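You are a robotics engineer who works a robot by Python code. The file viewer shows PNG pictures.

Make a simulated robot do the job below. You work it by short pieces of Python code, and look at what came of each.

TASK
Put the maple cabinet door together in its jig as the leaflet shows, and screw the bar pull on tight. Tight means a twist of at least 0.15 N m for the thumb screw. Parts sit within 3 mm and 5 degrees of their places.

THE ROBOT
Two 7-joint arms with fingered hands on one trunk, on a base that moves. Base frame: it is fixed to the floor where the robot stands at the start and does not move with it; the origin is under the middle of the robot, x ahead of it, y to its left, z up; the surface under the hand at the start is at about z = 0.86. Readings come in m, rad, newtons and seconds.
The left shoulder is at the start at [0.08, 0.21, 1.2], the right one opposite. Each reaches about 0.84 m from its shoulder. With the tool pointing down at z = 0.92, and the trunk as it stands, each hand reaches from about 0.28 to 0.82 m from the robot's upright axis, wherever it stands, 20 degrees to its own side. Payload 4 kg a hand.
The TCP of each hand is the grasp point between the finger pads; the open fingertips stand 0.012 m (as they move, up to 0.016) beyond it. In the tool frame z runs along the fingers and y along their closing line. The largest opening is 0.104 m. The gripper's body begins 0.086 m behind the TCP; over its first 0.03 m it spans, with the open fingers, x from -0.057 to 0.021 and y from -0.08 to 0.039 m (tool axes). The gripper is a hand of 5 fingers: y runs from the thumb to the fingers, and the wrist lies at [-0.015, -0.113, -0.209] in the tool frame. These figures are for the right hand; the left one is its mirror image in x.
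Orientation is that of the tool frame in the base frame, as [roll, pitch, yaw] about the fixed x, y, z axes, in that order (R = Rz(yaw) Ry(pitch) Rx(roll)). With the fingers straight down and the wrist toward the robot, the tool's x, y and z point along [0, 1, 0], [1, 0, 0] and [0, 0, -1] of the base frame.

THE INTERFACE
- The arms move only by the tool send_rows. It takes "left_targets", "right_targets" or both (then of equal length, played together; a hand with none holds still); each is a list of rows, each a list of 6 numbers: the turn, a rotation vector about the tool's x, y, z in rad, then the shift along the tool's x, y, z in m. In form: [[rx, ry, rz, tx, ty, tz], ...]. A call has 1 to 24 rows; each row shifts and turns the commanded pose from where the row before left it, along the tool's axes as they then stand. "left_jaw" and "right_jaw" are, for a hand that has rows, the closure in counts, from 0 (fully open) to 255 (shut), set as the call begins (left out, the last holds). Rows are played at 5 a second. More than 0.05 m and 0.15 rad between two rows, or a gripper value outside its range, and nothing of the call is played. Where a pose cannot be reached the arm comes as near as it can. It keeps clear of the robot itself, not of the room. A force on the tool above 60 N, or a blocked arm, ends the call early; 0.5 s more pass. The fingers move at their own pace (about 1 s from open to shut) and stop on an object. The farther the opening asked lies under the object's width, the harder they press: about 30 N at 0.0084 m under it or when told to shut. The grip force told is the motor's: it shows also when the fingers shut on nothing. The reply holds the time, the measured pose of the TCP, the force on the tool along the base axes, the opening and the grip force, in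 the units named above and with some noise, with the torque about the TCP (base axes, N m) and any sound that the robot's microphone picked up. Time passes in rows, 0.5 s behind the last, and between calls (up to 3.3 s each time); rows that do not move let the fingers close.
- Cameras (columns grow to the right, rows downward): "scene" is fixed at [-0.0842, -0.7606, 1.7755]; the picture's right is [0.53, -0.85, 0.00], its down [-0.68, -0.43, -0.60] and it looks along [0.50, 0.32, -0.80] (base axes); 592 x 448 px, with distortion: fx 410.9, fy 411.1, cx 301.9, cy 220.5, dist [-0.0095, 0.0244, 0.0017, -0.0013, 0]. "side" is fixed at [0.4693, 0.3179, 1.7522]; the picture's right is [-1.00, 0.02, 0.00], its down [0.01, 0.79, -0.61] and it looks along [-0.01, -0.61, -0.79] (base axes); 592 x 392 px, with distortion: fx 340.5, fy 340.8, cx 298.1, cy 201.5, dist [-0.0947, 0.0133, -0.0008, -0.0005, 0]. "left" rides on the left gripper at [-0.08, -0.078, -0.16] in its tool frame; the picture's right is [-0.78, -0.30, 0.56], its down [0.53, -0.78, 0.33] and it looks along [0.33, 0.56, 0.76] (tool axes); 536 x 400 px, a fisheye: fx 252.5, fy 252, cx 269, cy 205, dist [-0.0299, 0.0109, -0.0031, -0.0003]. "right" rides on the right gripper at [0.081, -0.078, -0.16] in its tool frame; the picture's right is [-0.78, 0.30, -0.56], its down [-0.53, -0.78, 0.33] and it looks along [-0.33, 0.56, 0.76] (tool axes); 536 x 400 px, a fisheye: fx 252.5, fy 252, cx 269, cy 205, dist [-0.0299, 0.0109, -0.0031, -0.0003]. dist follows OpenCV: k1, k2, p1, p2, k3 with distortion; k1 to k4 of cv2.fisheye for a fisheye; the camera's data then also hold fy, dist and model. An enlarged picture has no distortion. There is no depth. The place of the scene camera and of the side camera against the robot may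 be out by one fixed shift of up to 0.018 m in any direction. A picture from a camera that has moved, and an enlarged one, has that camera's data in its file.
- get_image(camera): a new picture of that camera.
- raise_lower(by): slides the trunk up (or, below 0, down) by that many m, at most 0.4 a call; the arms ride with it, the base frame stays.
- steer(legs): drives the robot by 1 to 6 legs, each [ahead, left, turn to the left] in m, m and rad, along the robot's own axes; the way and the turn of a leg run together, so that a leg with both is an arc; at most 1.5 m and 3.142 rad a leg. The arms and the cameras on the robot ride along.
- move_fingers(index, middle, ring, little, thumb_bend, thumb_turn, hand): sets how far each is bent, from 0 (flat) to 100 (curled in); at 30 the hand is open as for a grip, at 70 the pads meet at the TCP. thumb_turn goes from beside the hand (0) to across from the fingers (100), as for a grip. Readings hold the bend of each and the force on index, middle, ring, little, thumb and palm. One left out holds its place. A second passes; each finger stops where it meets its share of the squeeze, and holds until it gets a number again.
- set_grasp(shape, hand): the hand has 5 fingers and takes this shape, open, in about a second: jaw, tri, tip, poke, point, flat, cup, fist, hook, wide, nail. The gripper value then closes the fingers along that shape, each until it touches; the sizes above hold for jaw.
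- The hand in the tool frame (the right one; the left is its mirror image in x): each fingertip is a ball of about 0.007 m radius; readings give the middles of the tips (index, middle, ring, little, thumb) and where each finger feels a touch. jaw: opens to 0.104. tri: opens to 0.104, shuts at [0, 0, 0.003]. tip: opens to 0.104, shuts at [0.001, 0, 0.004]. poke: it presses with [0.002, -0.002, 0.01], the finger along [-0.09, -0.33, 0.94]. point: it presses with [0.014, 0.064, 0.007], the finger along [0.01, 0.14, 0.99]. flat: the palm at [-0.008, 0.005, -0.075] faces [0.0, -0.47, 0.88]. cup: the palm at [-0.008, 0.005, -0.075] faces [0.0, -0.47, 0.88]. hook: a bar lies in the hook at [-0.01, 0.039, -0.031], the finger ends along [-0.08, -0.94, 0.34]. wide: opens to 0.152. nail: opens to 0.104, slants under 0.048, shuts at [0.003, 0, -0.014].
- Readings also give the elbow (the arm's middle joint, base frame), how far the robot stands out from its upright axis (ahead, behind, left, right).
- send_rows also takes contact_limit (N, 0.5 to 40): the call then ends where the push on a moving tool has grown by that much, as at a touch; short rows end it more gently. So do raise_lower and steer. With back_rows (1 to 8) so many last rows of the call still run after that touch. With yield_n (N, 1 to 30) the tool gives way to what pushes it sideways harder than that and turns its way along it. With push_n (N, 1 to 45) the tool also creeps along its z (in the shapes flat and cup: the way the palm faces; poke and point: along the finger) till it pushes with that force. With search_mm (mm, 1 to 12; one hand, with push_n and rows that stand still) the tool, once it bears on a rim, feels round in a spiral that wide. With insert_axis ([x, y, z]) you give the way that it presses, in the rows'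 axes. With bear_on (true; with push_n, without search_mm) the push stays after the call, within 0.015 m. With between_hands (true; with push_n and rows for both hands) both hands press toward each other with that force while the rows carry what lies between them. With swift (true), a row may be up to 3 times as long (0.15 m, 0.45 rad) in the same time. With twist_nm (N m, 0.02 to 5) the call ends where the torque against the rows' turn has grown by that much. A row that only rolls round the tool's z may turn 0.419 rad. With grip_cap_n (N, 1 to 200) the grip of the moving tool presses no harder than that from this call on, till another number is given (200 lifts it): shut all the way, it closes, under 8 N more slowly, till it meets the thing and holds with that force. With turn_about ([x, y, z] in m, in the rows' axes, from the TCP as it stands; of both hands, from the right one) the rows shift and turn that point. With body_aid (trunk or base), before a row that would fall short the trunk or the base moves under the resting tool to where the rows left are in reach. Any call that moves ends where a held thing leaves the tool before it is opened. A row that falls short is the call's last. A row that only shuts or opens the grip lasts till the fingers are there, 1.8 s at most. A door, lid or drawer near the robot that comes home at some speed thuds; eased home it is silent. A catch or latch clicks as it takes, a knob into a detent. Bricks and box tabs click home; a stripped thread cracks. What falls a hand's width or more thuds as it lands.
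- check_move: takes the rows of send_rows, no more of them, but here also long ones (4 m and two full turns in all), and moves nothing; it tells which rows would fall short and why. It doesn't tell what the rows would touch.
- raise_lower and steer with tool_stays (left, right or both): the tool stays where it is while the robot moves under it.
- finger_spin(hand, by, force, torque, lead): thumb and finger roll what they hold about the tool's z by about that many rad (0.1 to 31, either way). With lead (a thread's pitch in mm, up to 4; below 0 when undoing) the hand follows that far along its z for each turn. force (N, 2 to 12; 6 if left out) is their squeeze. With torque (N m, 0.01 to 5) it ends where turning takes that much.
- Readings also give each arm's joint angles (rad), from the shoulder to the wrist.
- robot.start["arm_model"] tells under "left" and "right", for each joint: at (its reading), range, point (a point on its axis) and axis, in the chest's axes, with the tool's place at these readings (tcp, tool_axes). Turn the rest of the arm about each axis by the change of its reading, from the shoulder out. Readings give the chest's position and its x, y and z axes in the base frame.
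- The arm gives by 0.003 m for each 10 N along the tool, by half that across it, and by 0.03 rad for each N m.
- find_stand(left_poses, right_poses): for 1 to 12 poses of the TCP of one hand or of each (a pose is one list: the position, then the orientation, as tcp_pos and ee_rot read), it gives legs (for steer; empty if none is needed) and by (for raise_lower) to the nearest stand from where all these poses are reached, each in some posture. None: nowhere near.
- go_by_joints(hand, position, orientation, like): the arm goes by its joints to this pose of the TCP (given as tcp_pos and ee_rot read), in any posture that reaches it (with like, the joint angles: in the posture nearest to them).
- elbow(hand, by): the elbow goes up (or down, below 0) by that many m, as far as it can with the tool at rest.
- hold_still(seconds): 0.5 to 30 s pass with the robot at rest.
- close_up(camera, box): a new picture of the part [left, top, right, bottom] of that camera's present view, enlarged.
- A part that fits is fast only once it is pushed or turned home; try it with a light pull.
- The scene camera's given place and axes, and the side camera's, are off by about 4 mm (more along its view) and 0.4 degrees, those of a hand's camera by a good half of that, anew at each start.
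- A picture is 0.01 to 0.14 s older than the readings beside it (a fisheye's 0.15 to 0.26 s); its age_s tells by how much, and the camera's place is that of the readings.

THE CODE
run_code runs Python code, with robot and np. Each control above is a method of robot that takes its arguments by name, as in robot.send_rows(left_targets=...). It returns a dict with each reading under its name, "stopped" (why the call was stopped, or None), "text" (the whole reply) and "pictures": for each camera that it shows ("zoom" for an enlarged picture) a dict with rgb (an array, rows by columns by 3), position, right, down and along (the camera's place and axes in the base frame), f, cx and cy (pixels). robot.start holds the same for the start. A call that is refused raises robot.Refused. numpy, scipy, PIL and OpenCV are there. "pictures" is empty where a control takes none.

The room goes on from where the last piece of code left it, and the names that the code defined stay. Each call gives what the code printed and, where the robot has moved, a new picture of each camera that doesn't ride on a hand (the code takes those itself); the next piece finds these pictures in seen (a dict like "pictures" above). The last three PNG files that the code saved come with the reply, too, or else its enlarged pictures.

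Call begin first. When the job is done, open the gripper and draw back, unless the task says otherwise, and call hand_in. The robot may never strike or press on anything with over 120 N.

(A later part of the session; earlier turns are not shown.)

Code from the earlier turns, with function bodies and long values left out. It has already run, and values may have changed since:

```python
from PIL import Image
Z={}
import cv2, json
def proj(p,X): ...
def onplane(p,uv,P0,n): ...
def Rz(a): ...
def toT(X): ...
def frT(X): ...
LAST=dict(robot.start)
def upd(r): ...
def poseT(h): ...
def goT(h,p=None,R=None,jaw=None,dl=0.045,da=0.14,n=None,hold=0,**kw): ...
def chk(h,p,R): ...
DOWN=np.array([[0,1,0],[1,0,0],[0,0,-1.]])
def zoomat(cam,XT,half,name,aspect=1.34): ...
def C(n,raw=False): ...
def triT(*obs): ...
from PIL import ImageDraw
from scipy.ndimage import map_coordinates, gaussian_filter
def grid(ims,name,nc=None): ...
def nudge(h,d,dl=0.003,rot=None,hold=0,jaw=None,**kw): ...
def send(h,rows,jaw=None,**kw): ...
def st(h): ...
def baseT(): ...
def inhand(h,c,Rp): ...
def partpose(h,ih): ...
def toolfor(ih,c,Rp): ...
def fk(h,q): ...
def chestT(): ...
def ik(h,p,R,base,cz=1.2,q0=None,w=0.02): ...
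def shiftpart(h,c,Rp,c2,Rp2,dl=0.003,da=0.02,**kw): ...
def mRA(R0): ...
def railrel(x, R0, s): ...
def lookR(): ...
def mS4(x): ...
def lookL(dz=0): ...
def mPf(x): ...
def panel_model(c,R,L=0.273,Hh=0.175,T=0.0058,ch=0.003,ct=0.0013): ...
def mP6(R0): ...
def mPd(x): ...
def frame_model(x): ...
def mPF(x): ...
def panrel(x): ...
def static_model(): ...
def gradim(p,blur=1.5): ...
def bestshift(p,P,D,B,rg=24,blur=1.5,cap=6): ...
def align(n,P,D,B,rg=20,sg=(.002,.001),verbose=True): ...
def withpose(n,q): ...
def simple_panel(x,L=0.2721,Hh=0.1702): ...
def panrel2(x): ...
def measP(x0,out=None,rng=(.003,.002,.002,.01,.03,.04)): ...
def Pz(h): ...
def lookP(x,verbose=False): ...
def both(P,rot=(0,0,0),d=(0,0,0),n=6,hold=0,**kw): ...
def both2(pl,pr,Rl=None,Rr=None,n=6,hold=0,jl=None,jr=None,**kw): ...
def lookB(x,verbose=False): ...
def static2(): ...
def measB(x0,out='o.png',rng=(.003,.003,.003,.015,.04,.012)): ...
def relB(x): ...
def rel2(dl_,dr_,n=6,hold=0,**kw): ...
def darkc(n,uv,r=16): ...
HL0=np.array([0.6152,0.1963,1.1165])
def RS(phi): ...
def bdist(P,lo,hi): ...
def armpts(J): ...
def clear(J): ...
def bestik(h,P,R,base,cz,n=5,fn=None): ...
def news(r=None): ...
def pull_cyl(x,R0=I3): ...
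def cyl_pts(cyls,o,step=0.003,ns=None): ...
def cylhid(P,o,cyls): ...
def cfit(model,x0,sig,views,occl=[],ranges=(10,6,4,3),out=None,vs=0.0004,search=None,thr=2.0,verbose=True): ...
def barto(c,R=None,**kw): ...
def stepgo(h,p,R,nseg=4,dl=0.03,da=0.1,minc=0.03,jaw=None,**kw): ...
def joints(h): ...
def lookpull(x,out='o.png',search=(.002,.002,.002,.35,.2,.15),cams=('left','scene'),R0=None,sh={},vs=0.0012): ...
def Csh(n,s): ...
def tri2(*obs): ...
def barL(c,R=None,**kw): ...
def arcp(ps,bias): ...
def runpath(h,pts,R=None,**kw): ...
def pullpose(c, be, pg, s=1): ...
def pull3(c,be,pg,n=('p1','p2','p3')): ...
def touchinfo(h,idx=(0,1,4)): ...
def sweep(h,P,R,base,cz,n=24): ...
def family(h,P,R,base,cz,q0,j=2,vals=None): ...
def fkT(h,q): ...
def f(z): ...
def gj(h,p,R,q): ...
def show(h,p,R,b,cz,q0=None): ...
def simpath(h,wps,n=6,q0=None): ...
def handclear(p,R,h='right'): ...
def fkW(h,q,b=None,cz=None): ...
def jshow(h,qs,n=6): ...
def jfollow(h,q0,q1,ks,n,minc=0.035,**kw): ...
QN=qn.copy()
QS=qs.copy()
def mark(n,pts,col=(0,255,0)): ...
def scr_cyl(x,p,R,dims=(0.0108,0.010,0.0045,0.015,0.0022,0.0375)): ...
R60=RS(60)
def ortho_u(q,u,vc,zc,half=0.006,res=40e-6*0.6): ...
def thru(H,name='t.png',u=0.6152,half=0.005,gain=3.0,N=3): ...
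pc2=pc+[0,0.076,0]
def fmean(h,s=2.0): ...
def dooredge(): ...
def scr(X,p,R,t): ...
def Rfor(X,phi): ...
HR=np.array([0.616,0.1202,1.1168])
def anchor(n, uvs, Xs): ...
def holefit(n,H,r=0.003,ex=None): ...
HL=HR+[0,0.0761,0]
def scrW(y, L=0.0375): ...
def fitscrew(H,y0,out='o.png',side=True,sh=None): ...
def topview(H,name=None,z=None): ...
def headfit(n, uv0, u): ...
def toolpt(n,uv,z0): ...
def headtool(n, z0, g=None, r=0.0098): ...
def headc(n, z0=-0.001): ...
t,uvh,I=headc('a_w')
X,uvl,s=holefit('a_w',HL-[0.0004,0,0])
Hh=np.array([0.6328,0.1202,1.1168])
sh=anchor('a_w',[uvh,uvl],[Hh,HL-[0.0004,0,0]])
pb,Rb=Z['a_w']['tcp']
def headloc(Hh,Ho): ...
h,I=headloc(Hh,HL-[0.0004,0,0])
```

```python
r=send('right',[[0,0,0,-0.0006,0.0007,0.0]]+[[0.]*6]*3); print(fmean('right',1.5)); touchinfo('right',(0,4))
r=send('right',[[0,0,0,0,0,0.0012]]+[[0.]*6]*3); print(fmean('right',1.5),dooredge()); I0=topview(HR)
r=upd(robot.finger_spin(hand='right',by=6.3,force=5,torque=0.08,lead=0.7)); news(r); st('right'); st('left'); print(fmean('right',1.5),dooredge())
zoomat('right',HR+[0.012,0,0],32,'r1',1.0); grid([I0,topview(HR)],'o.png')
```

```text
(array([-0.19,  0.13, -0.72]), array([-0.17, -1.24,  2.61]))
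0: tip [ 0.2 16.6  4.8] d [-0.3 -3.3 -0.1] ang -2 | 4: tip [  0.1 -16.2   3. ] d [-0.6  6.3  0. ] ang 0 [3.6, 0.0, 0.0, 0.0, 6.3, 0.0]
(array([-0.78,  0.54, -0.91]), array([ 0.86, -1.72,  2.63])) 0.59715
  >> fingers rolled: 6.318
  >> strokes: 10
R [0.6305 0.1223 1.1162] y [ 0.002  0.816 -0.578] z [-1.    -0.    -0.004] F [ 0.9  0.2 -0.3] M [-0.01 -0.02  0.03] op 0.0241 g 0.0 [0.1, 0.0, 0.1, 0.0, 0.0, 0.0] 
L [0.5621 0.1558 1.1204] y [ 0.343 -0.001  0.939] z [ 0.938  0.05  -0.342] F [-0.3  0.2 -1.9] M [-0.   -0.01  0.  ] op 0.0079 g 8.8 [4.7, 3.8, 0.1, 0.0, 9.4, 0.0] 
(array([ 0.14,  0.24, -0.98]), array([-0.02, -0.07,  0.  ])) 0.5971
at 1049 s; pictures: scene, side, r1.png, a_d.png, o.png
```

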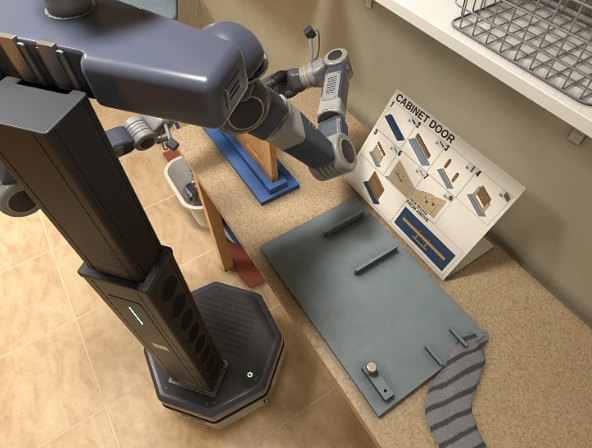

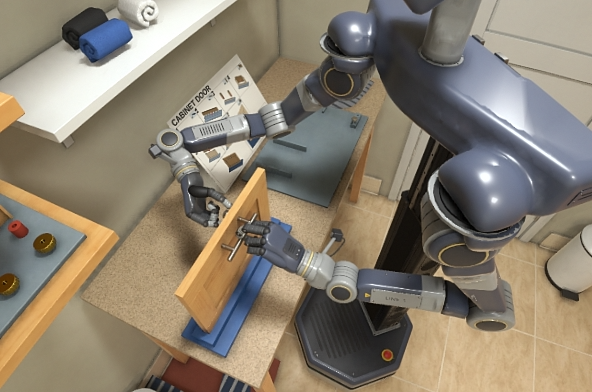

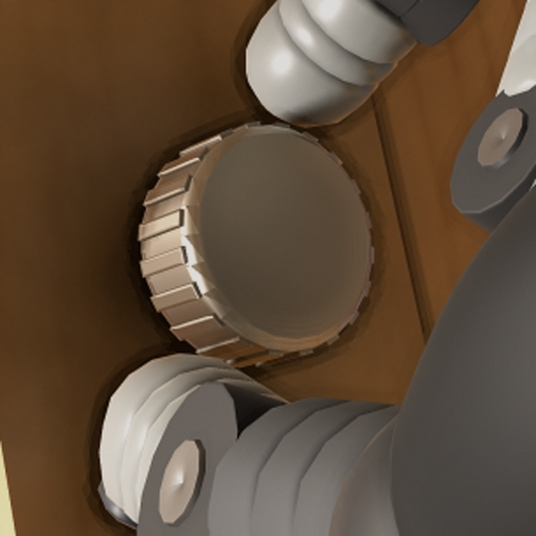

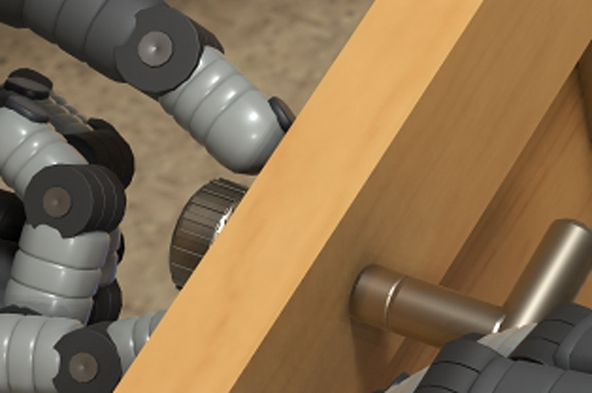

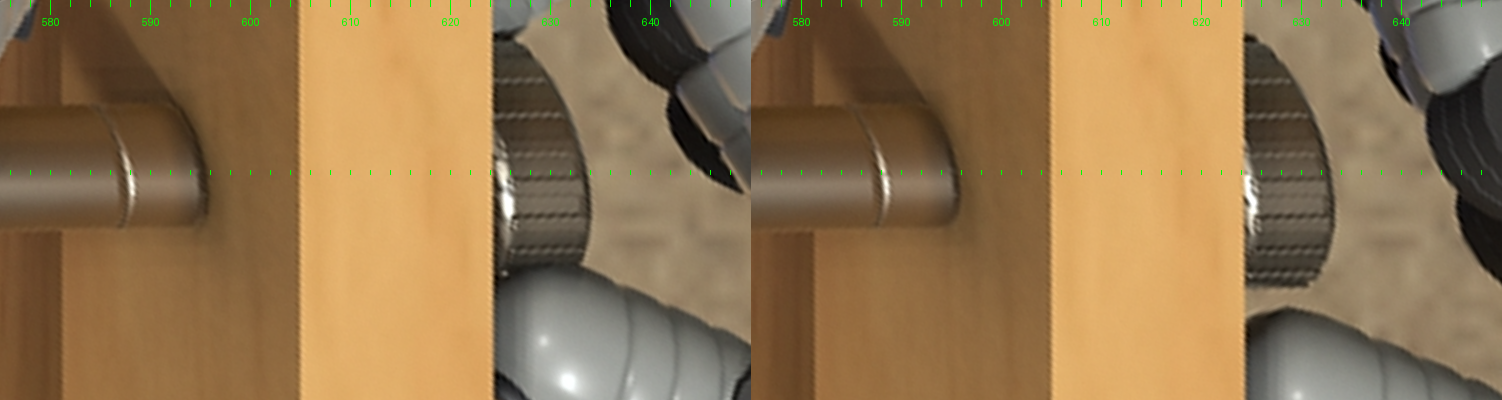

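```python
r=send('right',[[0,0,0,0.0003,-0.0009,-0.0008]]+[[0.]*6]*2)
I0=topview(HR)
r=upd(robot.finger_spin(hand='right',by=12.6,force=5,torque=0.05,lead=0.7)); news(r); st('right'); st('left'); print(fmean('right',1.5),dooredge())
zoomat('right',HR+[0.012,0,0],32,'r1',1.0); grid([I0,topview(HR)],'o.png')
```

```text
>> fingers rolled: 12.217
  >> strokes: 16
  >> stopped: the twist at the wrist rose to the torque asked for
R [0.6304 0.1204 1.1174] y [ 0.002  0.816 -0.578] z [-1.    -0.    -0.004] F [ 0.4 -0.8  0.1] M [-0.04 -0.02  0.02] op 0.0298 g 0.1 [0.0, 0.0, 0.0, 0.0, 0.1, 0.0] STOP
L [0.5624 0.1558 1.1206] y [ 0.343 -0.001  0.939] z [ 0.938  0.05  -0.342] F [-0.2 -0.5  0. ] M [0.   0.02 0.  ] op 0.0082 g 8.8 [4.6, 3.8, 0.0, 0.1, 9.3, 0.1] STOP
(array([ 0.29,  0.25, -1.18]), array([ 0.03,  0.17, -0.16])) 0.5967
at 1085 s; pictures: scene, side, r1.png, a_d.png, o.png
```

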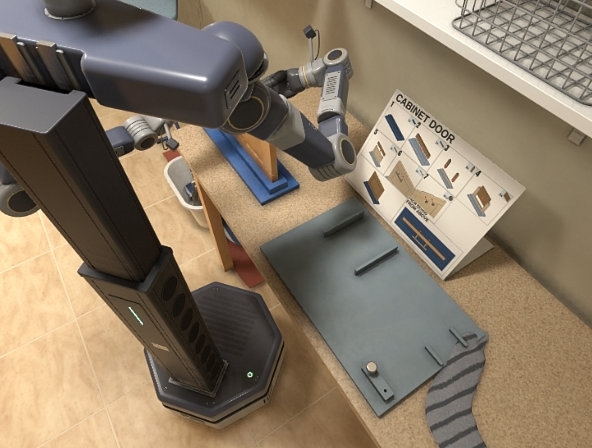

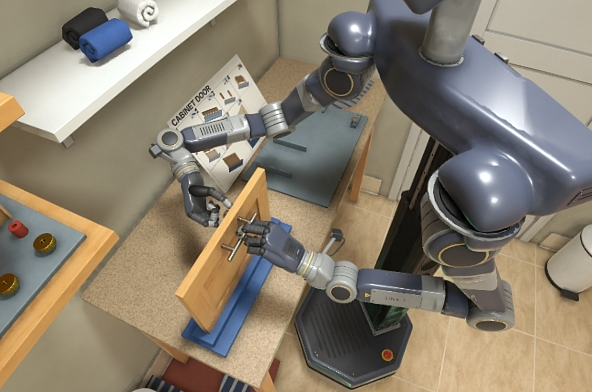

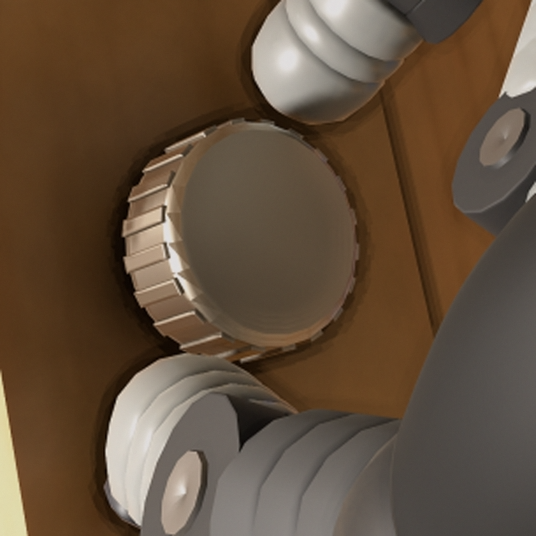

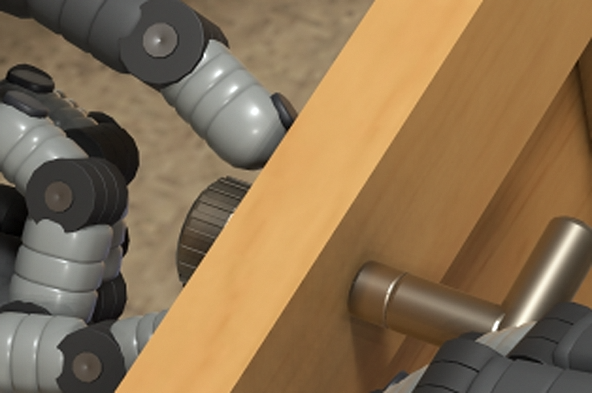

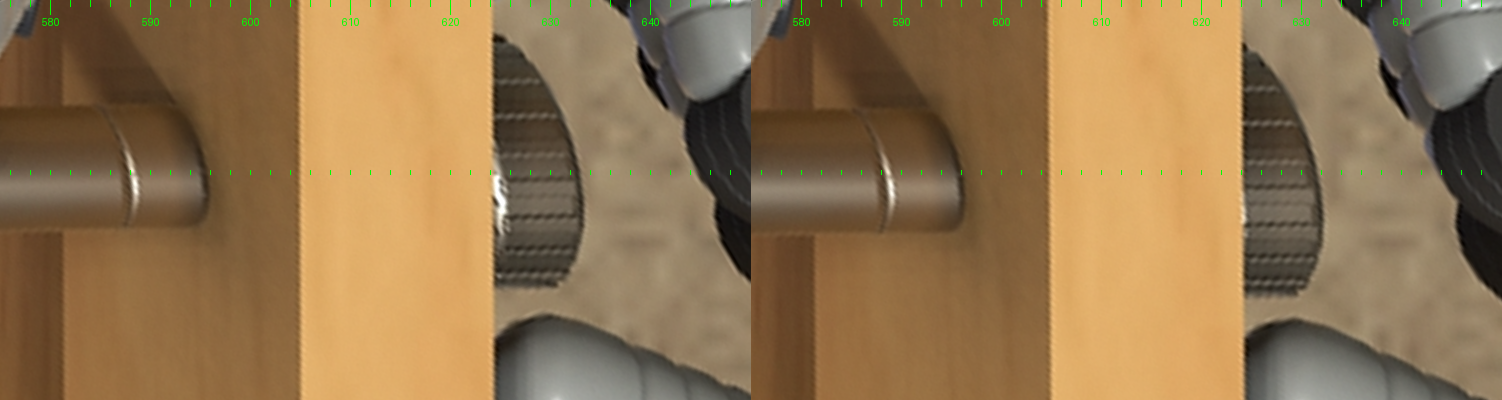

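```python
r=send('right',[[0.]*6]*3,jaw=150)
nudge('right',(0.04,0,0),dl=0.006); st('right')
stepgo('right',pc2,R60,nseg=6,dl=0.012,da=0.05,minc=0.03); upd(robot.hold_still(seconds=1.0))
I2,c2=thru(np.array(HL0),gain=2.2)
zoomat('right',(0.615,0.158,1.1165),70,'r1',1.0)
```

```text
R [0.6691 0.1214 1.1161] y [ 0.001  0.816 -0.578] z [-1.    -0.002 -0.004] F [0.5 0.2 0.2] M [0.03 0.01 0.03] op 0.0429 g 0.0 [0.0, 0.1, 0.0, 0.0, 0.0, 0.1] 
r tcp [0.67  0.128 1.098] elbow [ 0.673 -0.192  1.155] wrist [0.875 0.031 1.163] clear 0.081 leaf5
r tcp [0.672 0.136 1.081] elbow [ 0.677 -0.181  1.16 ] wrist [0.877 0.044 1.152] clear 0.081 leaf4
r tcp [0.673 0.142 1.062] elbow [ 0.682 -0.172  1.165] wrist [0.877 0.055 1.14 ] clear 0.082 leaf4
r tcp [0.672 0.151 1.043] elbow [ 0.684 -0.159  1.168] wrist [0.877 0.068 1.127] clear 0.076 door
r tcp [0.673 0.159 1.028] elbow [ 0.686 -0.142  1.173] wrist [0.879 0.082 1.116] clear 0.067 door
r tcp [0.677 0.165 1.009] elbow [ 0.687 -0.122  1.18 ] wrist [0.881 0.095 1.103] clear 0.058 door
hole v,z,r [0.1962 1.1166 0.0031] [0. 0. 0.] cam [0.84   0.1966 1.1161]
at 1094 s; pictures: scene, side, h_r.png, t.png, r1.png
```

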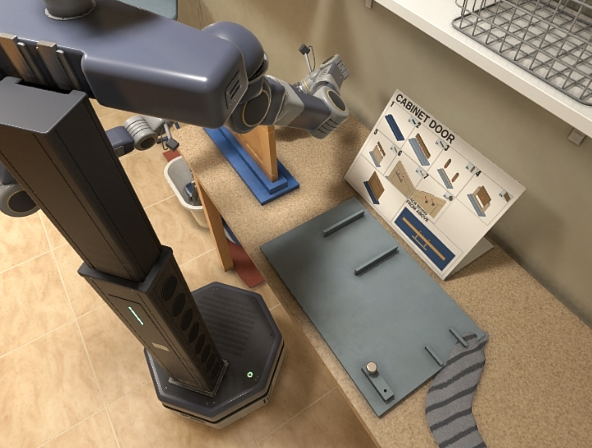

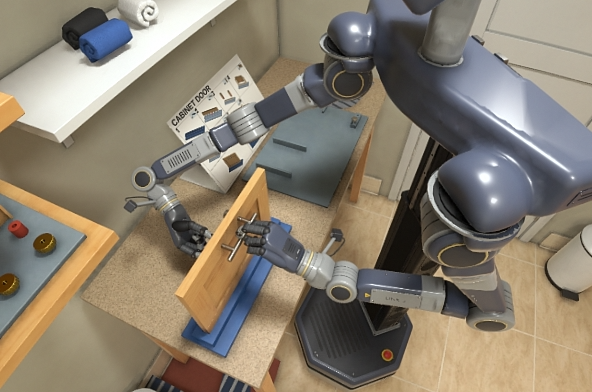

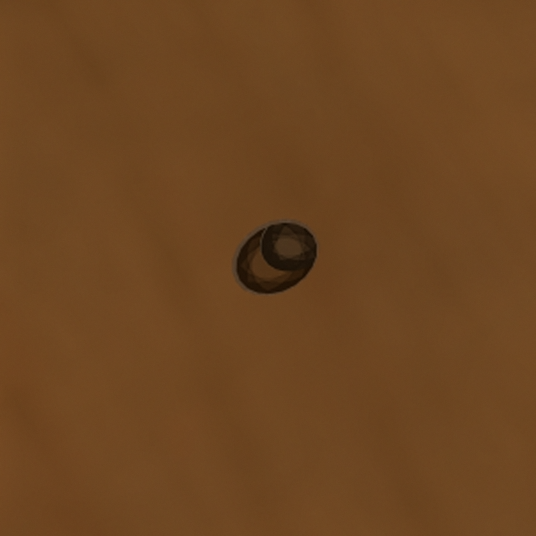

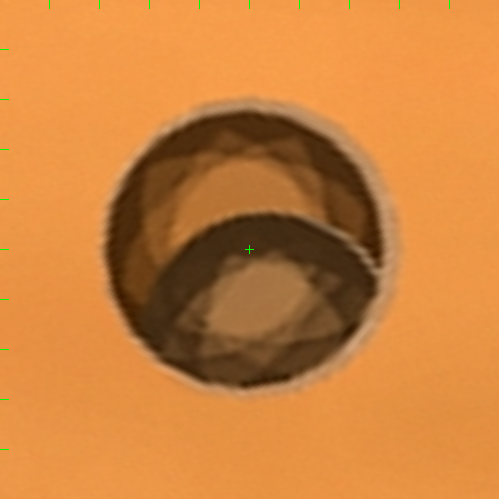

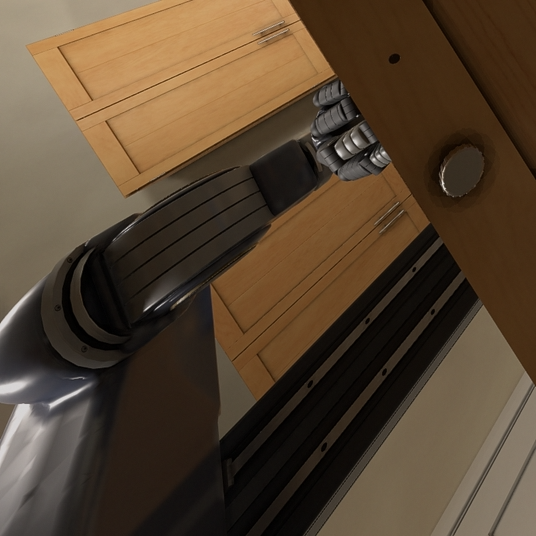

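```python
nudge('left',(0.0,0.0,0.0009),rot=(0.02,0,0),dl=0.001,hold=3); st('left'); print(fmean('left'),dooredge()); touchinfo('left')
I2,c2=thru(np.array(HL0),gain=2.2)
```

```text
L [0.5622 0.1537 1.1211] y [ 0.348 -0.017  0.937] z [ 0.936  0.06  -0.347] F [ 0.2  0.4 -1.5] M [-0.03 -0.01  0.  ] op 0.0082 g 8.7 [4.7, 3.5, 0.0, 0.0, 9.4, 0.0] 
(array([ 0.16,  0.57, -1.17]), array([0.18, 0.03, 0.05])) 0.5966
0: tip [-9.   8.5  4.1] d [-1.6 -5.  -1.2] ang -13 | 1: tip [9.1 7.9 2.9] d [ 0.9 -5.6 -0.5] ang -5 | 4: tip [ -1.2 -14.5   2.2] d [0.9 7.8 0.7] ang 5 [4.6, 3.9, 0.0, 0.0, 9.3, 0.1]
hole v,z,r [0.1961 1.1166 0.0031] [0. 0. 0.] cam [0.84   0.1969 1.1161]
at 1097 s; pictures: scene, side, e_d.png, h_r.png, t.png
```

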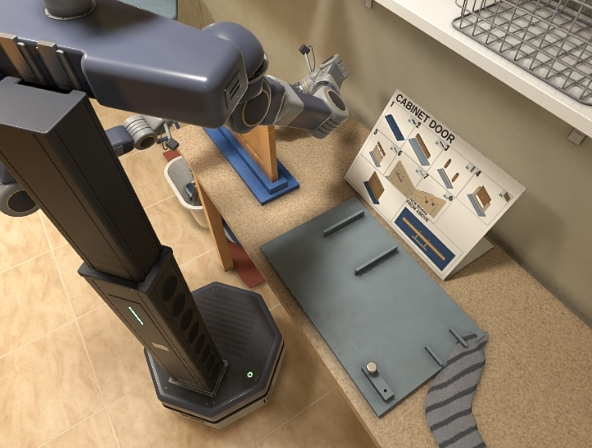

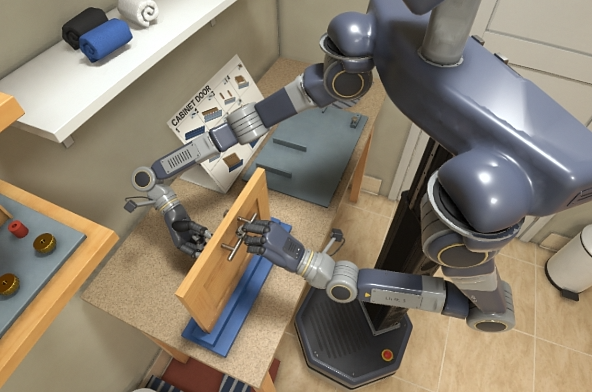

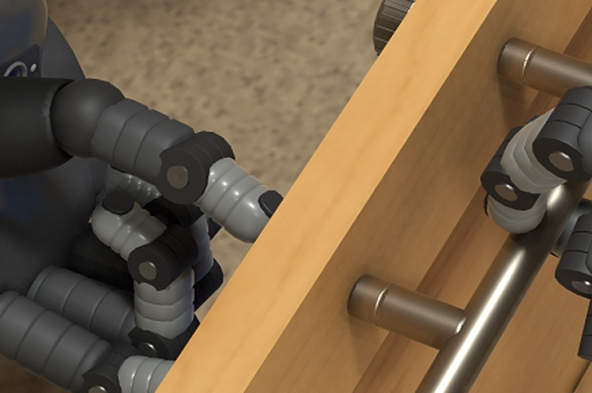

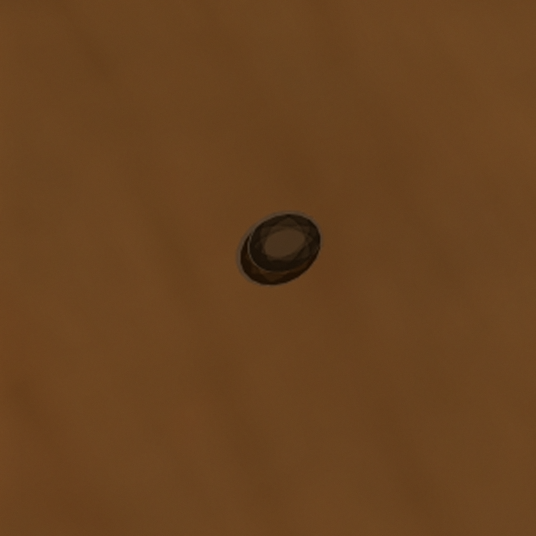

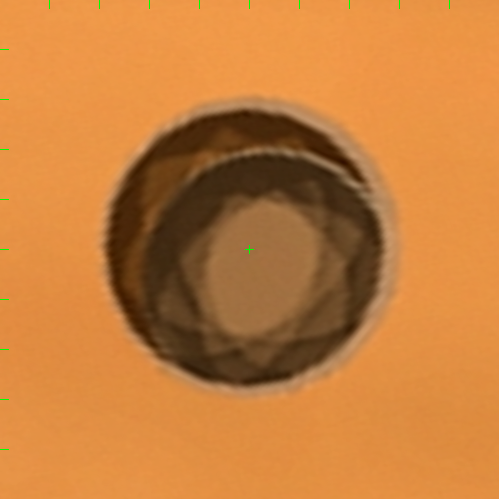

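```python
nudge('left',(0.0,-0.0002,0.0004),rot=(0.008,0,0),dl=0.001,hold=3); st('left'); print(fmean('left'),dooredge())
I2,c2=thru(np.array(HL0),gain=2.2)
```

```text
L [0.5622 0.1538 1.1215] y [ 0.345 -0.025  0.938] z [ 0.938  0.057 -0.343] F [ 0.2 -0.2 -1.9] M [-0.03  0.05 -0.02] op 0.0083 g 8.6 [4.6, 3.5, 0.1, 0.0, 9.4, 0.1] 
(array([ 0.16, -0.23, -1.44]), array([-0.15,  0.02, -0.05])) 0.5968
hole v,z,r [0.1962 1.1166 0.0031] [0. 0. 0.] cam [0.8401 0.1967 1.1161]
at 1100 s; pictures: scene, side, e_d.png, h_r.png, t.png
```

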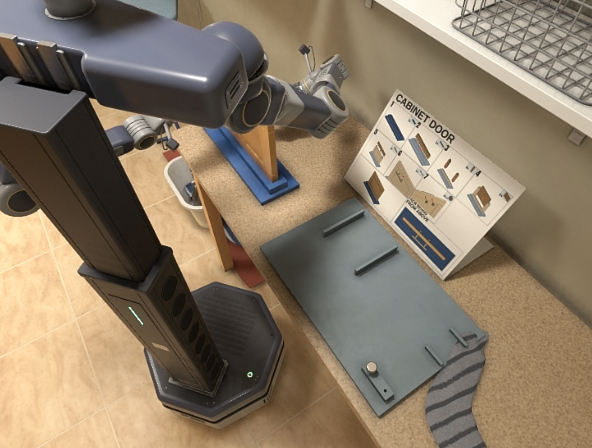

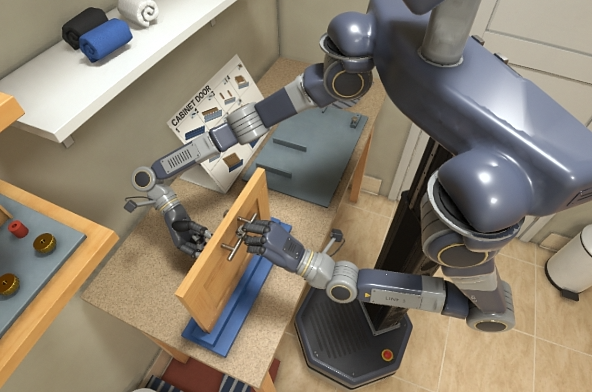

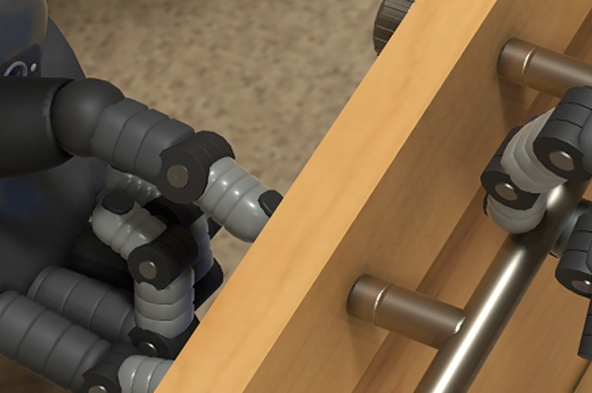

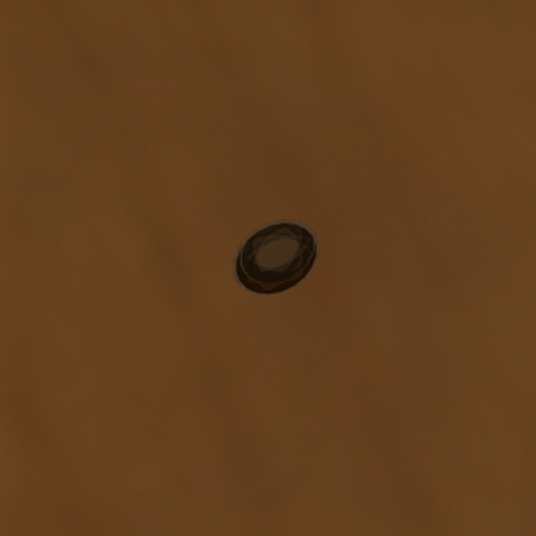

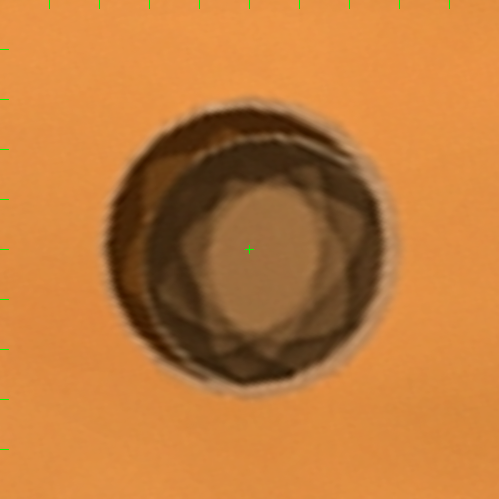

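```python
pS,RSt,_=fkT('right',QS)
ok=stepgo('right',pS+[0.003,0,0],RSt,nseg=6,dl=0.015,da=0.06,minc=0.03)
if ok: ok=jfollow('right',QN,QS,range(11,0,-1),12)
b=baseT(); cz=LAST['chest position'][2]
for yaw in(-0.6,-0.3,0,0.35):
    print(yaw)
    for z in(1.0,0.91): show('right',np.array([0.509,-0.591,z]),Rz(yaw)@DOWN,b,cz,q0=QN)
print(fmean('left'),dooredge())
```

```text
r tcp [0.678 0.155 1.038] elbow [ 0.687 -0.147  1.173] wrist [0.882 0.077 1.125] clear 0.071 door
r tcp [0.679 0.143 1.06 ] elbow [ 0.686 -0.168  1.171] wrist [0.883 0.057 1.143] clear 0.083 leaf4
r tcp [0.679 0.131 1.089] elbow [ 0.683 -0.183  1.166] wrist [0.885 0.04  1.162] clear 0.080 leaf5
r tcp [0.683 0.121 1.115] elbow [ 0.68  -0.192  1.164] wrist [0.887 0.026 1.179] clear 0.076 leaf5
r tcp [0.68  0.112 1.143] elbow [ 0.678 -0.205  1.162] wrist [0.884 0.01  1.2  ] clear 0.076 leaf5
r tcp [0.685 0.101 1.169] elbow [ 0.676 -0.212  1.161] wrist [ 0.889 -0.007  1.216] clear 0.075 leaf5
11 [ 0.85  0.84 -0.89  1.2   1.91 -1.85  0.34] p [0.684 0.079 1.164] err 0.003 elb [ 0.66 -0.23  1.15] wr [ 0.88 -0.04  1.22] 0.075 leaf5 | 0.036 door [0.0, 0.0, 0.1, 0.0, 0.0, 0.0]
10 [ 0.94  0.82 -0.88  1.27  1.87 -1.83  0.2 ] p [0.695 0.061 1.162] err 0.002 elb [ 0.65 -0.25  1.15] wr [ 0.88 -0.07  1.24] 0.079 leaf5 | 0.045 door [0.0, 0.0, 0.0, 0.1, 0.0, 0.0]
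9 [ 1.04  0.78 -0.86  1.36  1.79 -1.81  0.06] p [0.71  0.039 1.153] err 0.001 elb [ 0.64 -0.26  1.14] wr [ 0.87 -0.11  1.24] 0.085 leaf5 | 0.052 shelf [0.0, 0.1, 0.1, 0.1, 0.0, 0.0]
8 [ 1.15  0.75 -0.85  1.43  1.73 -1.78 -0.08] p [0.726 0.017 1.144] err 0.002 elb [ 0.62 -0.28  1.13] wr [ 0.86 -0.14  1.25] 0.086 shelf | 0.054 shelf [0.0, 0.0, 0.1, 0.0, 0.1, 0.0]
7 [ 1.27  0.7  -0.82  1.51  1.65 -1.77 -0.2 ] p [ 0.747 -0.015  1.135] err 0.002 elb [ 0.6  -0.29  1.12] wr [ 0.85 -0.19  1.26] 0.080 shelf | 0.061 shelf [0.0, 0.0, 0.0, 0.0, 0.0, 0.0]
6 [ 1.41  0.66 -0.81  1.61  1.56 -1.74 -0.3 ] p [ 0.765 -0.047  1.127] err 0.002 elb [ 0.57 -0.3   1.11] wr [ 0.82 -0.23  1.26] 0.070 shelf | 0.069 shelf [0.0, 0.0, 0.0, 0.0, 0.0, 0.0]
5 [ 1.55  0.6  -0.78  1.68  1.46 -1.74 -0.4 ] p [ 0.779 -0.091  1.117] err 0.001 elb [ 0.55 -0.31  1.1 ] wr [ 0.8  -0.28  1.27] 0.070 shelf | 0.066 leaf4 [0.1, 0.0, 0.0, 0.0, 0.1, 0.0]
4 [ 1.7   0.54 -0.77  1.75  1.36 -1.74 -0.51] p [ 0.788 -0.14   1.105] err 0.001 elb [ 0.52 -0.31  1.09] wr [ 0.76 -0.32  1.26] 0.071 shelf | 0.061 leaf4 [0.1, 0.0, 0.1, 0.1, 0.0, 0.1]
3 [ 1.67  0.4  -0.5   1.83  1.15 -1.85 -0.63] p [ 0.784 -0.195  1.088] err 0.003 elb [ 0.5  -0.27  1.07] wr [ 0.72 -0.35  1.26] 0.087 shelf | 0.064 leaf4 [0.1, 0.0, 0.1, 0.0, 0.1, 0.0]
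2 [ 1.68  0.3  -0.31  1.92  0.99 -1.91 -0.78] p [ 0.765 -0.248  1.075] err 0.002 elb [ 0.49 -0.24  1.06] wr [ 0.68 -0.38  1.26] 0.114 shelf | 0.081 leaf3 [0.0, 0.0, 0.0, 0.0, 0.0, 0.0]
1 [ 1.67  0.22 -0.1   1.99  0.83 -1.95 -0.9 ] p [ 0.733 -0.302  1.057] err 0.001 elb [ 0.48 -0.22  1.06] wr [ 0.63 -0.39  1.26] 0.116 table | 0.102 leaf3 [0.0, 0.1, 0.1, 0.0, 0.0, 0.0]
-0.6
[ 0.509 -0.591  1.   ] q [ 1.52  0.89  1.46  1.6  -0.24 -1.75 -1.64] e 0.001 m 0.26 elb [ 0.624 -0.336  1.167] wr [ 0.407 -0.539  1.209] cl 0.197 shelf
[ 0.509 -0.591  0.91 ] q [ 1.53  0.66  1.44  1.4  -0.01 -1.54 -1.61] e 0.000 m 0.34 elb [ 0.59  -0.301  1.119] wr [ 0.407 -0.539  1.119] cl 0.174 table
-0.3
[ 0.509 -0.591  1.   ] q [ 1.64  1.22  1.72  1.45 -0.69 -1.75 -2.15] e 0.000 m 0.23 elb [ 0.636 -0.397  1.258] wr [ 0.396 -0.572  1.209] cl 0.122 shelf
[ 0.509 -0.591  0.91 ] q [ 1.66  0.82  1.49  1.26 -0.23 -1.66 -1.97] e 0.000 m 0.21 elb [ 0.594 -0.348  1.152] wr [ 0.396 -0.572  1.119] cl 0.196 table
0
[ 0.509 -0.591  1.   ] q [ 1.72  1.29  1.75  1.3  -0.9  -1.8  -2.38] e 0.000 m 0.14 elb [ 0.619 -0.418  1.279] wr [ 0.395 -0.606  1.209] cl 0.123 shelf
[ 0.509 -0.591  0.91 ] q [ 1.76  0.95  1.55  1.1  -0.5  -1.73 -2.25] e 0.000 m 0.10 elb [ 0.588 -0.384  1.184] wr [ 0.395 -0.606  1.119] cl 0.197 table
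0.35
[ 0.509 -0.591  1.   ] q [ 1.8   1.34  1.78  1.11 -1.12 -1.84 -2.6 ] e 0.000 m 0.07 elb [ 0.604 -0.432  1.293] wr [ 0.408 -0.644  1.209] cl 0.129 shelf
[ 0.509 -0.591  0.91 ] q [ 1.86  1.04  1.58  0.9  -0.77 -1.77 -2.51] e 0.000 m 0.01 elb [ 0.575 -0.411  1.208] wr [ 0.408 -0.644  1.119] cl 0.195 table
(array([-0.25,  0.27, -1.58]), array([-0.03, -0.21, -0.08])) 0.5973
at 1121 s; pictures: scene, side, e_d.png
```

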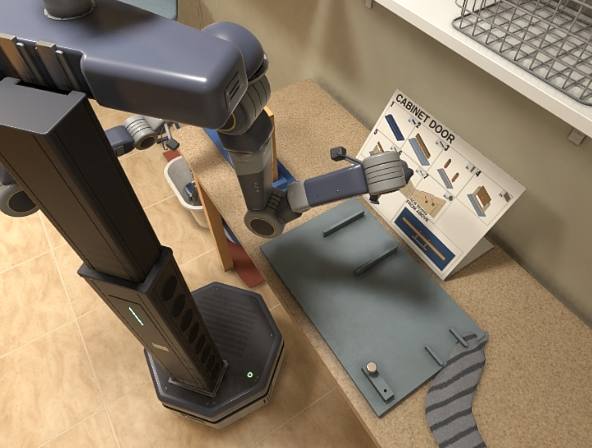

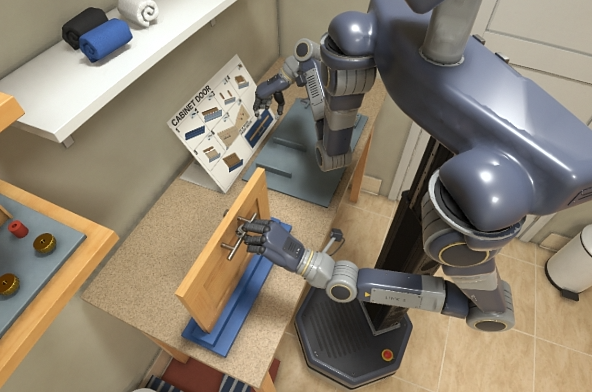

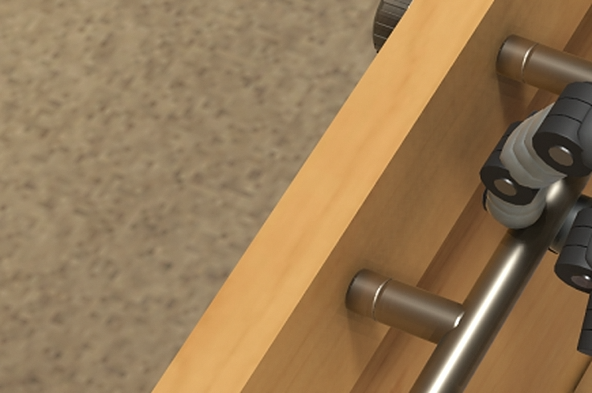

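```python
RP=Rz(-0.7)@DOWN; pP=np.array([0.509,-0.591,0.975])
simpath('right',[((0.66,-0.42,1.02),Rz(-0.2)@DOWN),(pP,RP)],n=4)
print(chk('right',(0.66,-0.42,1.02),Rz(-0.2)@DOWN)['text'][:300])
```

```text
[ 0.715 -0.332  1.048] q [ 1.21  0.2   0.5   2.01  0.66 -1.96 -0.97] e 0.000 m 0.04 elb [ 0.493 -0.193  1.061] wr [ 0.605 -0.4    1.248] cl 0.116 table
[ 0.697 -0.361  1.039] q [ 1.14  0.16  0.66  2.03  0.59 -1.9  -0.96] e 0.000 m 0.10 elb [ 0.488 -0.184  1.06 ] wr [ 0.581 -0.404  1.243] cl 0.115 table
[ 0.678 -0.391  1.029] q [ 1.07  0.14  0.81  2.04  0.52 -1.83 -0.93] e 0.000 m 0.18 elb [ 0.484 -0.178  1.059] wr [ 0.561 -0.408  1.236] cl 0.114 table
[ 0.66 -0.42  1.02] q [ 1.01  0.12  0.93  2.04  0.46 -1.74 -0.89] e 0.000 m 0.27 elb [ 0.48  -0.173  1.059] wr [ 0.546 -0.412  1.229] cl 0.114 table

[ 0.622 -0.463  1.009] q [ 1.12  0.19  1.03  1.96  0.42 -1.75 -0.99] e 0.000 m 0.26 elb [ 0.501 -0.184  1.061] wr [ 0.51  -0.441  1.218] cl 0.116 table
[ 0.584 -0.505  0.998] q [ 1.24  0.31  1.13  1.86  0.32 -1.75 -1.12] e 0.000 m 0.26 elb [ 0.534 -0.208  1.07 ] wr [ 0.476 -0.47   1.207] cl 0.125 table
[ 0.547 -0.548  0.986] q [ 1.33  0.53  1.3   1.74  0.12 -1.73 -1.33] e 0.000 m 0.27 elb [ 0.583 -0.252  1.097] wr [ 0.443 -0.499  1.195] cl 0.152 table
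[ 0.509 -0.591  0.975] q [ 1.46  0.84  1.53  1.59 -0.2  -1.64 -1.59] e 0.000 m 0.37 elb [ 0.628 -0.321  1.159] wr [ 0.413 -0.529  1.184] cl 0.198 door

every row is in reach
right fingertips at the last pose, as now bent (base frame): [[0.451, -0.672, 1.017], [0.419, -0.661, 1.068], [0.407, -0.672, 1.076], [0.4, -0.68, 1.083], [0.404, -0.638, 1.018]]
at 1121 s; pictures: scene, side
```

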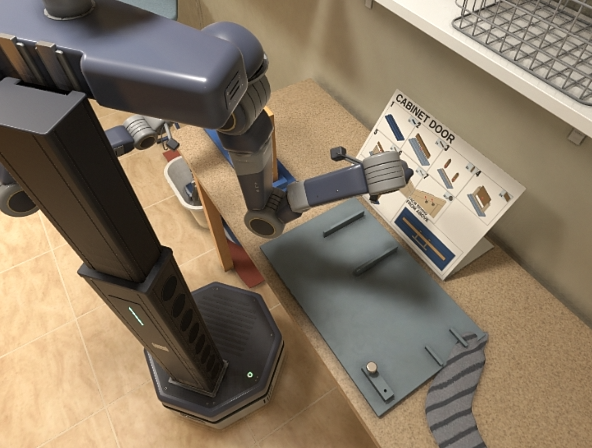

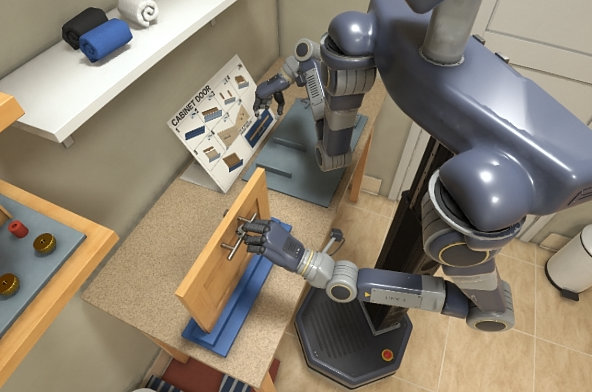

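```python
ok=stepgo('right',(0.66,-0.42,1.02),Rz(-0.2)@DOWN,nseg=4,dl=0.015,da=0.06,minc=0.05)
if ok: ok=stepgo('right',pP-[0,0,0.02],RP,nseg=4,dl=0.015,da=0.06,minc=0.05)
upd(robot.hold_still(seconds=1)); st('right'); print(LAST['right_joint angles'])
S1=np.array([0.509,-0.591,0.911])
zoomat('right',S1,50,'a_r',1.0); zoomat('scene',S1+[0,0,0.02],30,'a_s',1.0); zoomat('side',S1+[0,0,0.02],20,'a_d',1.0)
grid([mark(n,[S1,poseT('right')[0]]) for n in('a_r','a_s','a_d')],'o.png')
```

```text
r tcp [ 0.715 -0.332  1.049] elbow [ 0.472 -0.208  1.059] wrist [ 0.601 -0.4    1.251] clear 0.114 table
r tcp [ 0.696 -0.361  1.037] elbow [ 0.467 -0.193  1.057] wrist [ 0.576 -0.404  1.242] clear 0.112 table
r tcp [ 0.679 -0.39   1.03 ] elbow [ 0.463 -0.188  1.057] wrist [ 0.557 -0.408  1.238] clear 0.112 table
r tcp [ 0.658 -0.42   1.02 ] elbow [ 0.458 -0.179  1.057] wrist [ 0.54 -0.41  1.23] clear 0.112 table
r tcp [ 0.621 -0.464  1.004] elbow [ 0.468 -0.184  1.058] wrist [ 0.505 -0.439  1.214] clear 0.113 table
r tcp [ 0.583 -0.506  0.988] elbow [ 0.486 -0.201  1.059] wrist [ 0.469 -0.469  1.196] clear 0.114 table
r tcp [ 0.547 -0.547  0.971] elbow [ 0.51  -0.227  1.066] wrist [ 0.442 -0.496  1.182] clear 0.121 table
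r tcp [ 0.51  -0.59   0.955] elbow [ 0.534 -0.269  1.082] wrist [ 0.409 -0.53   1.166] clear 0.137 table
R [ 0.5103 -0.5901  0.9546] y [ 0.765 -0.644 -0.004] z [ 0.     0.006 -1.   ] F [-0.4  0.   0.2] M [0.02 0.02 0.01] op 0.0429 g 0.0 [0.0, 0.0, 0.0, 0.0, 0.1, 0.0] 
[1.665, 0.44, 0.986, 1.557, 0.241, -1.59, -1.21]
at 1132 s; pictures: scene, side, a_s.png, a_d.png, o.png
```

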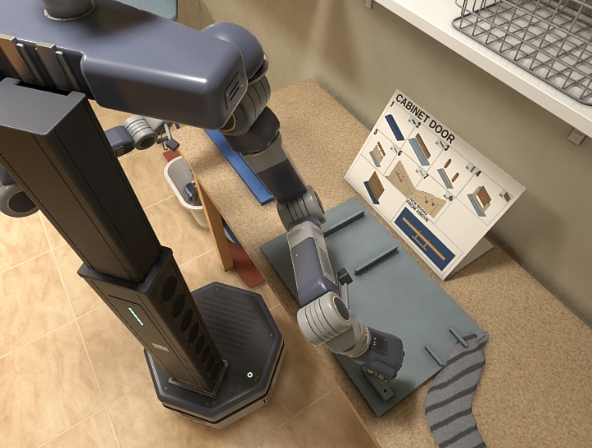

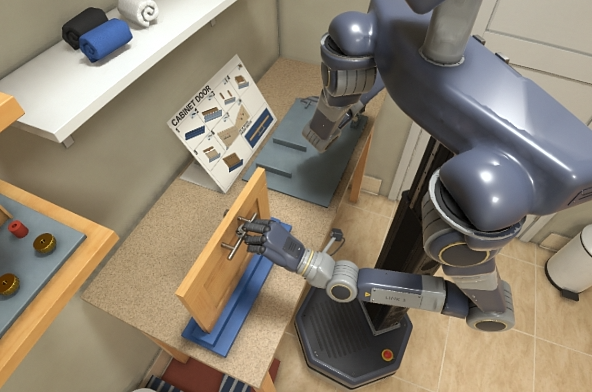

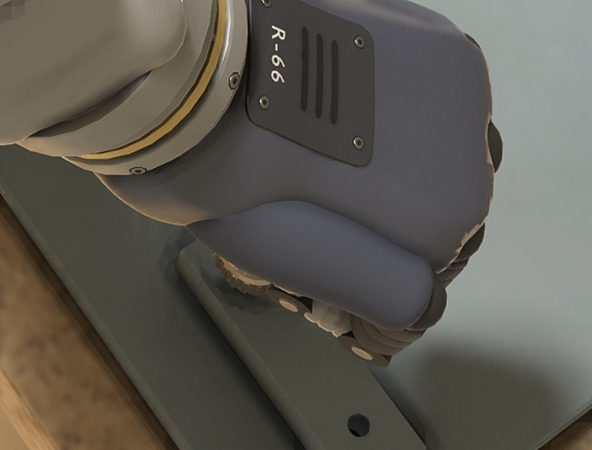

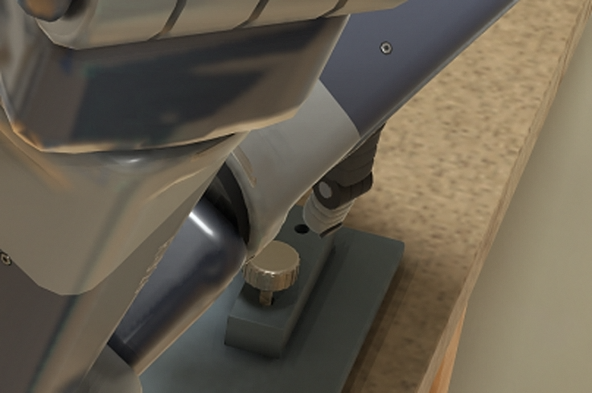

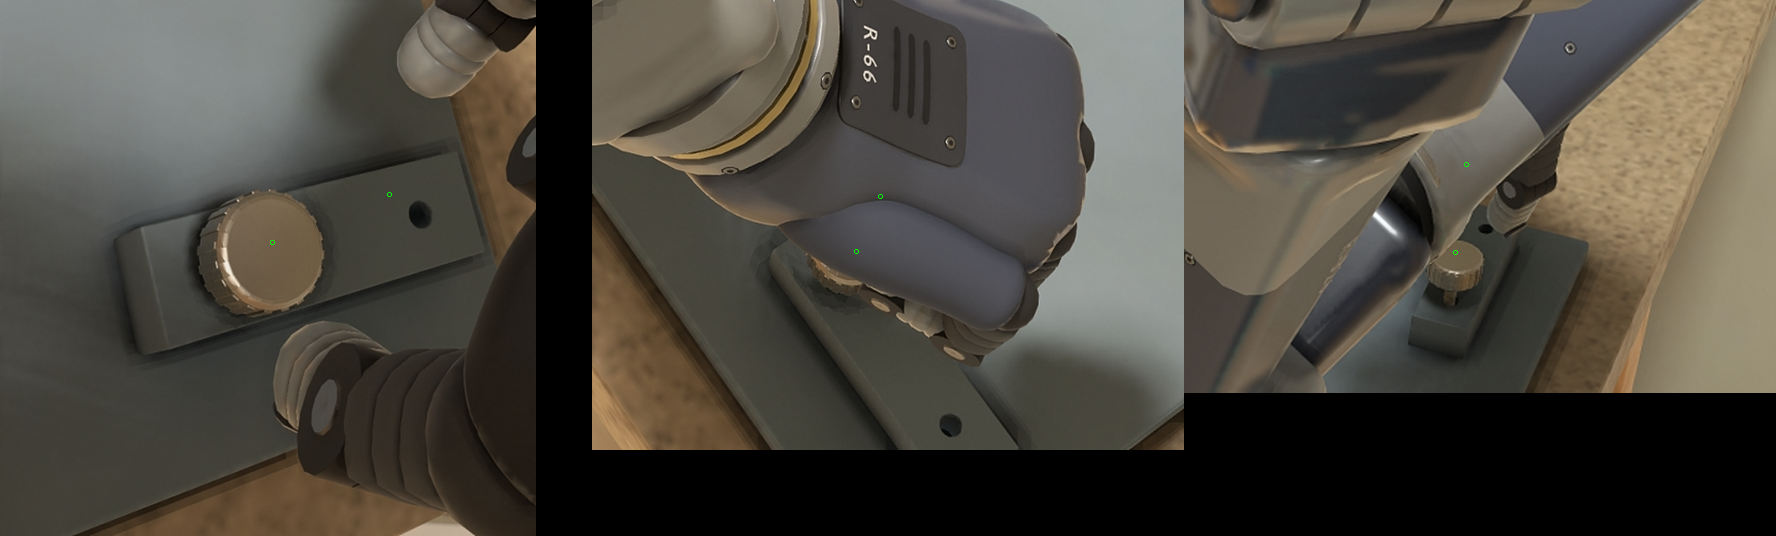

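```python
X,e=triT(('a_r',(273,248)),('a_d',(272,257))); print(X,e)
Xr=toT(onplane(C('a_r'),(273,248),np.array([0,0,0.911]),np.array([0,0,1.]))); print(Xr)
p,R=poseT('right'); tgt=Xr-RP@np.array([0.0003,-0.0005,-0.0015])
goT('right',tgt+[0,0,0.008],RP,dl=0.006,hold=2,jaw=155,contact_limit=4); goT('right',tgt,RP,dl=0.002,hold=2,contact_limit=3); print(fmean('right',1)); st('right')
zoomat('right',S1,32,'r1',1.0); zoomat('side',S1+[0,0,0.0],13,'a_d',1.0)
grid([headtool('r1',-0.0015),Image.open('a_d.png')],'o.png')
```

```text
[ 0.5084 -0.5922  0.9083] [0.3 0.3]
[ 0.508  -0.5909  0.911 ]
(array([ 0.07,  0.27, -1.56]), array([ 0.35, -0.22,  0.03]))
R [ 0.5078 -0.5932  0.9105] y [ 0.766 -0.643  0.002] z [ 0.001 -0.001 -1.   ] F [ 0.3 -0.3  0.2] M [0.03 0.03 0.04] op 0.0419 g 0.0 [0.0, 0.0, 0.0, 0.0, 0.1, 0.0]
at 1136 s; pictures: scene, side, r1.png, a_d.png, o.png
```

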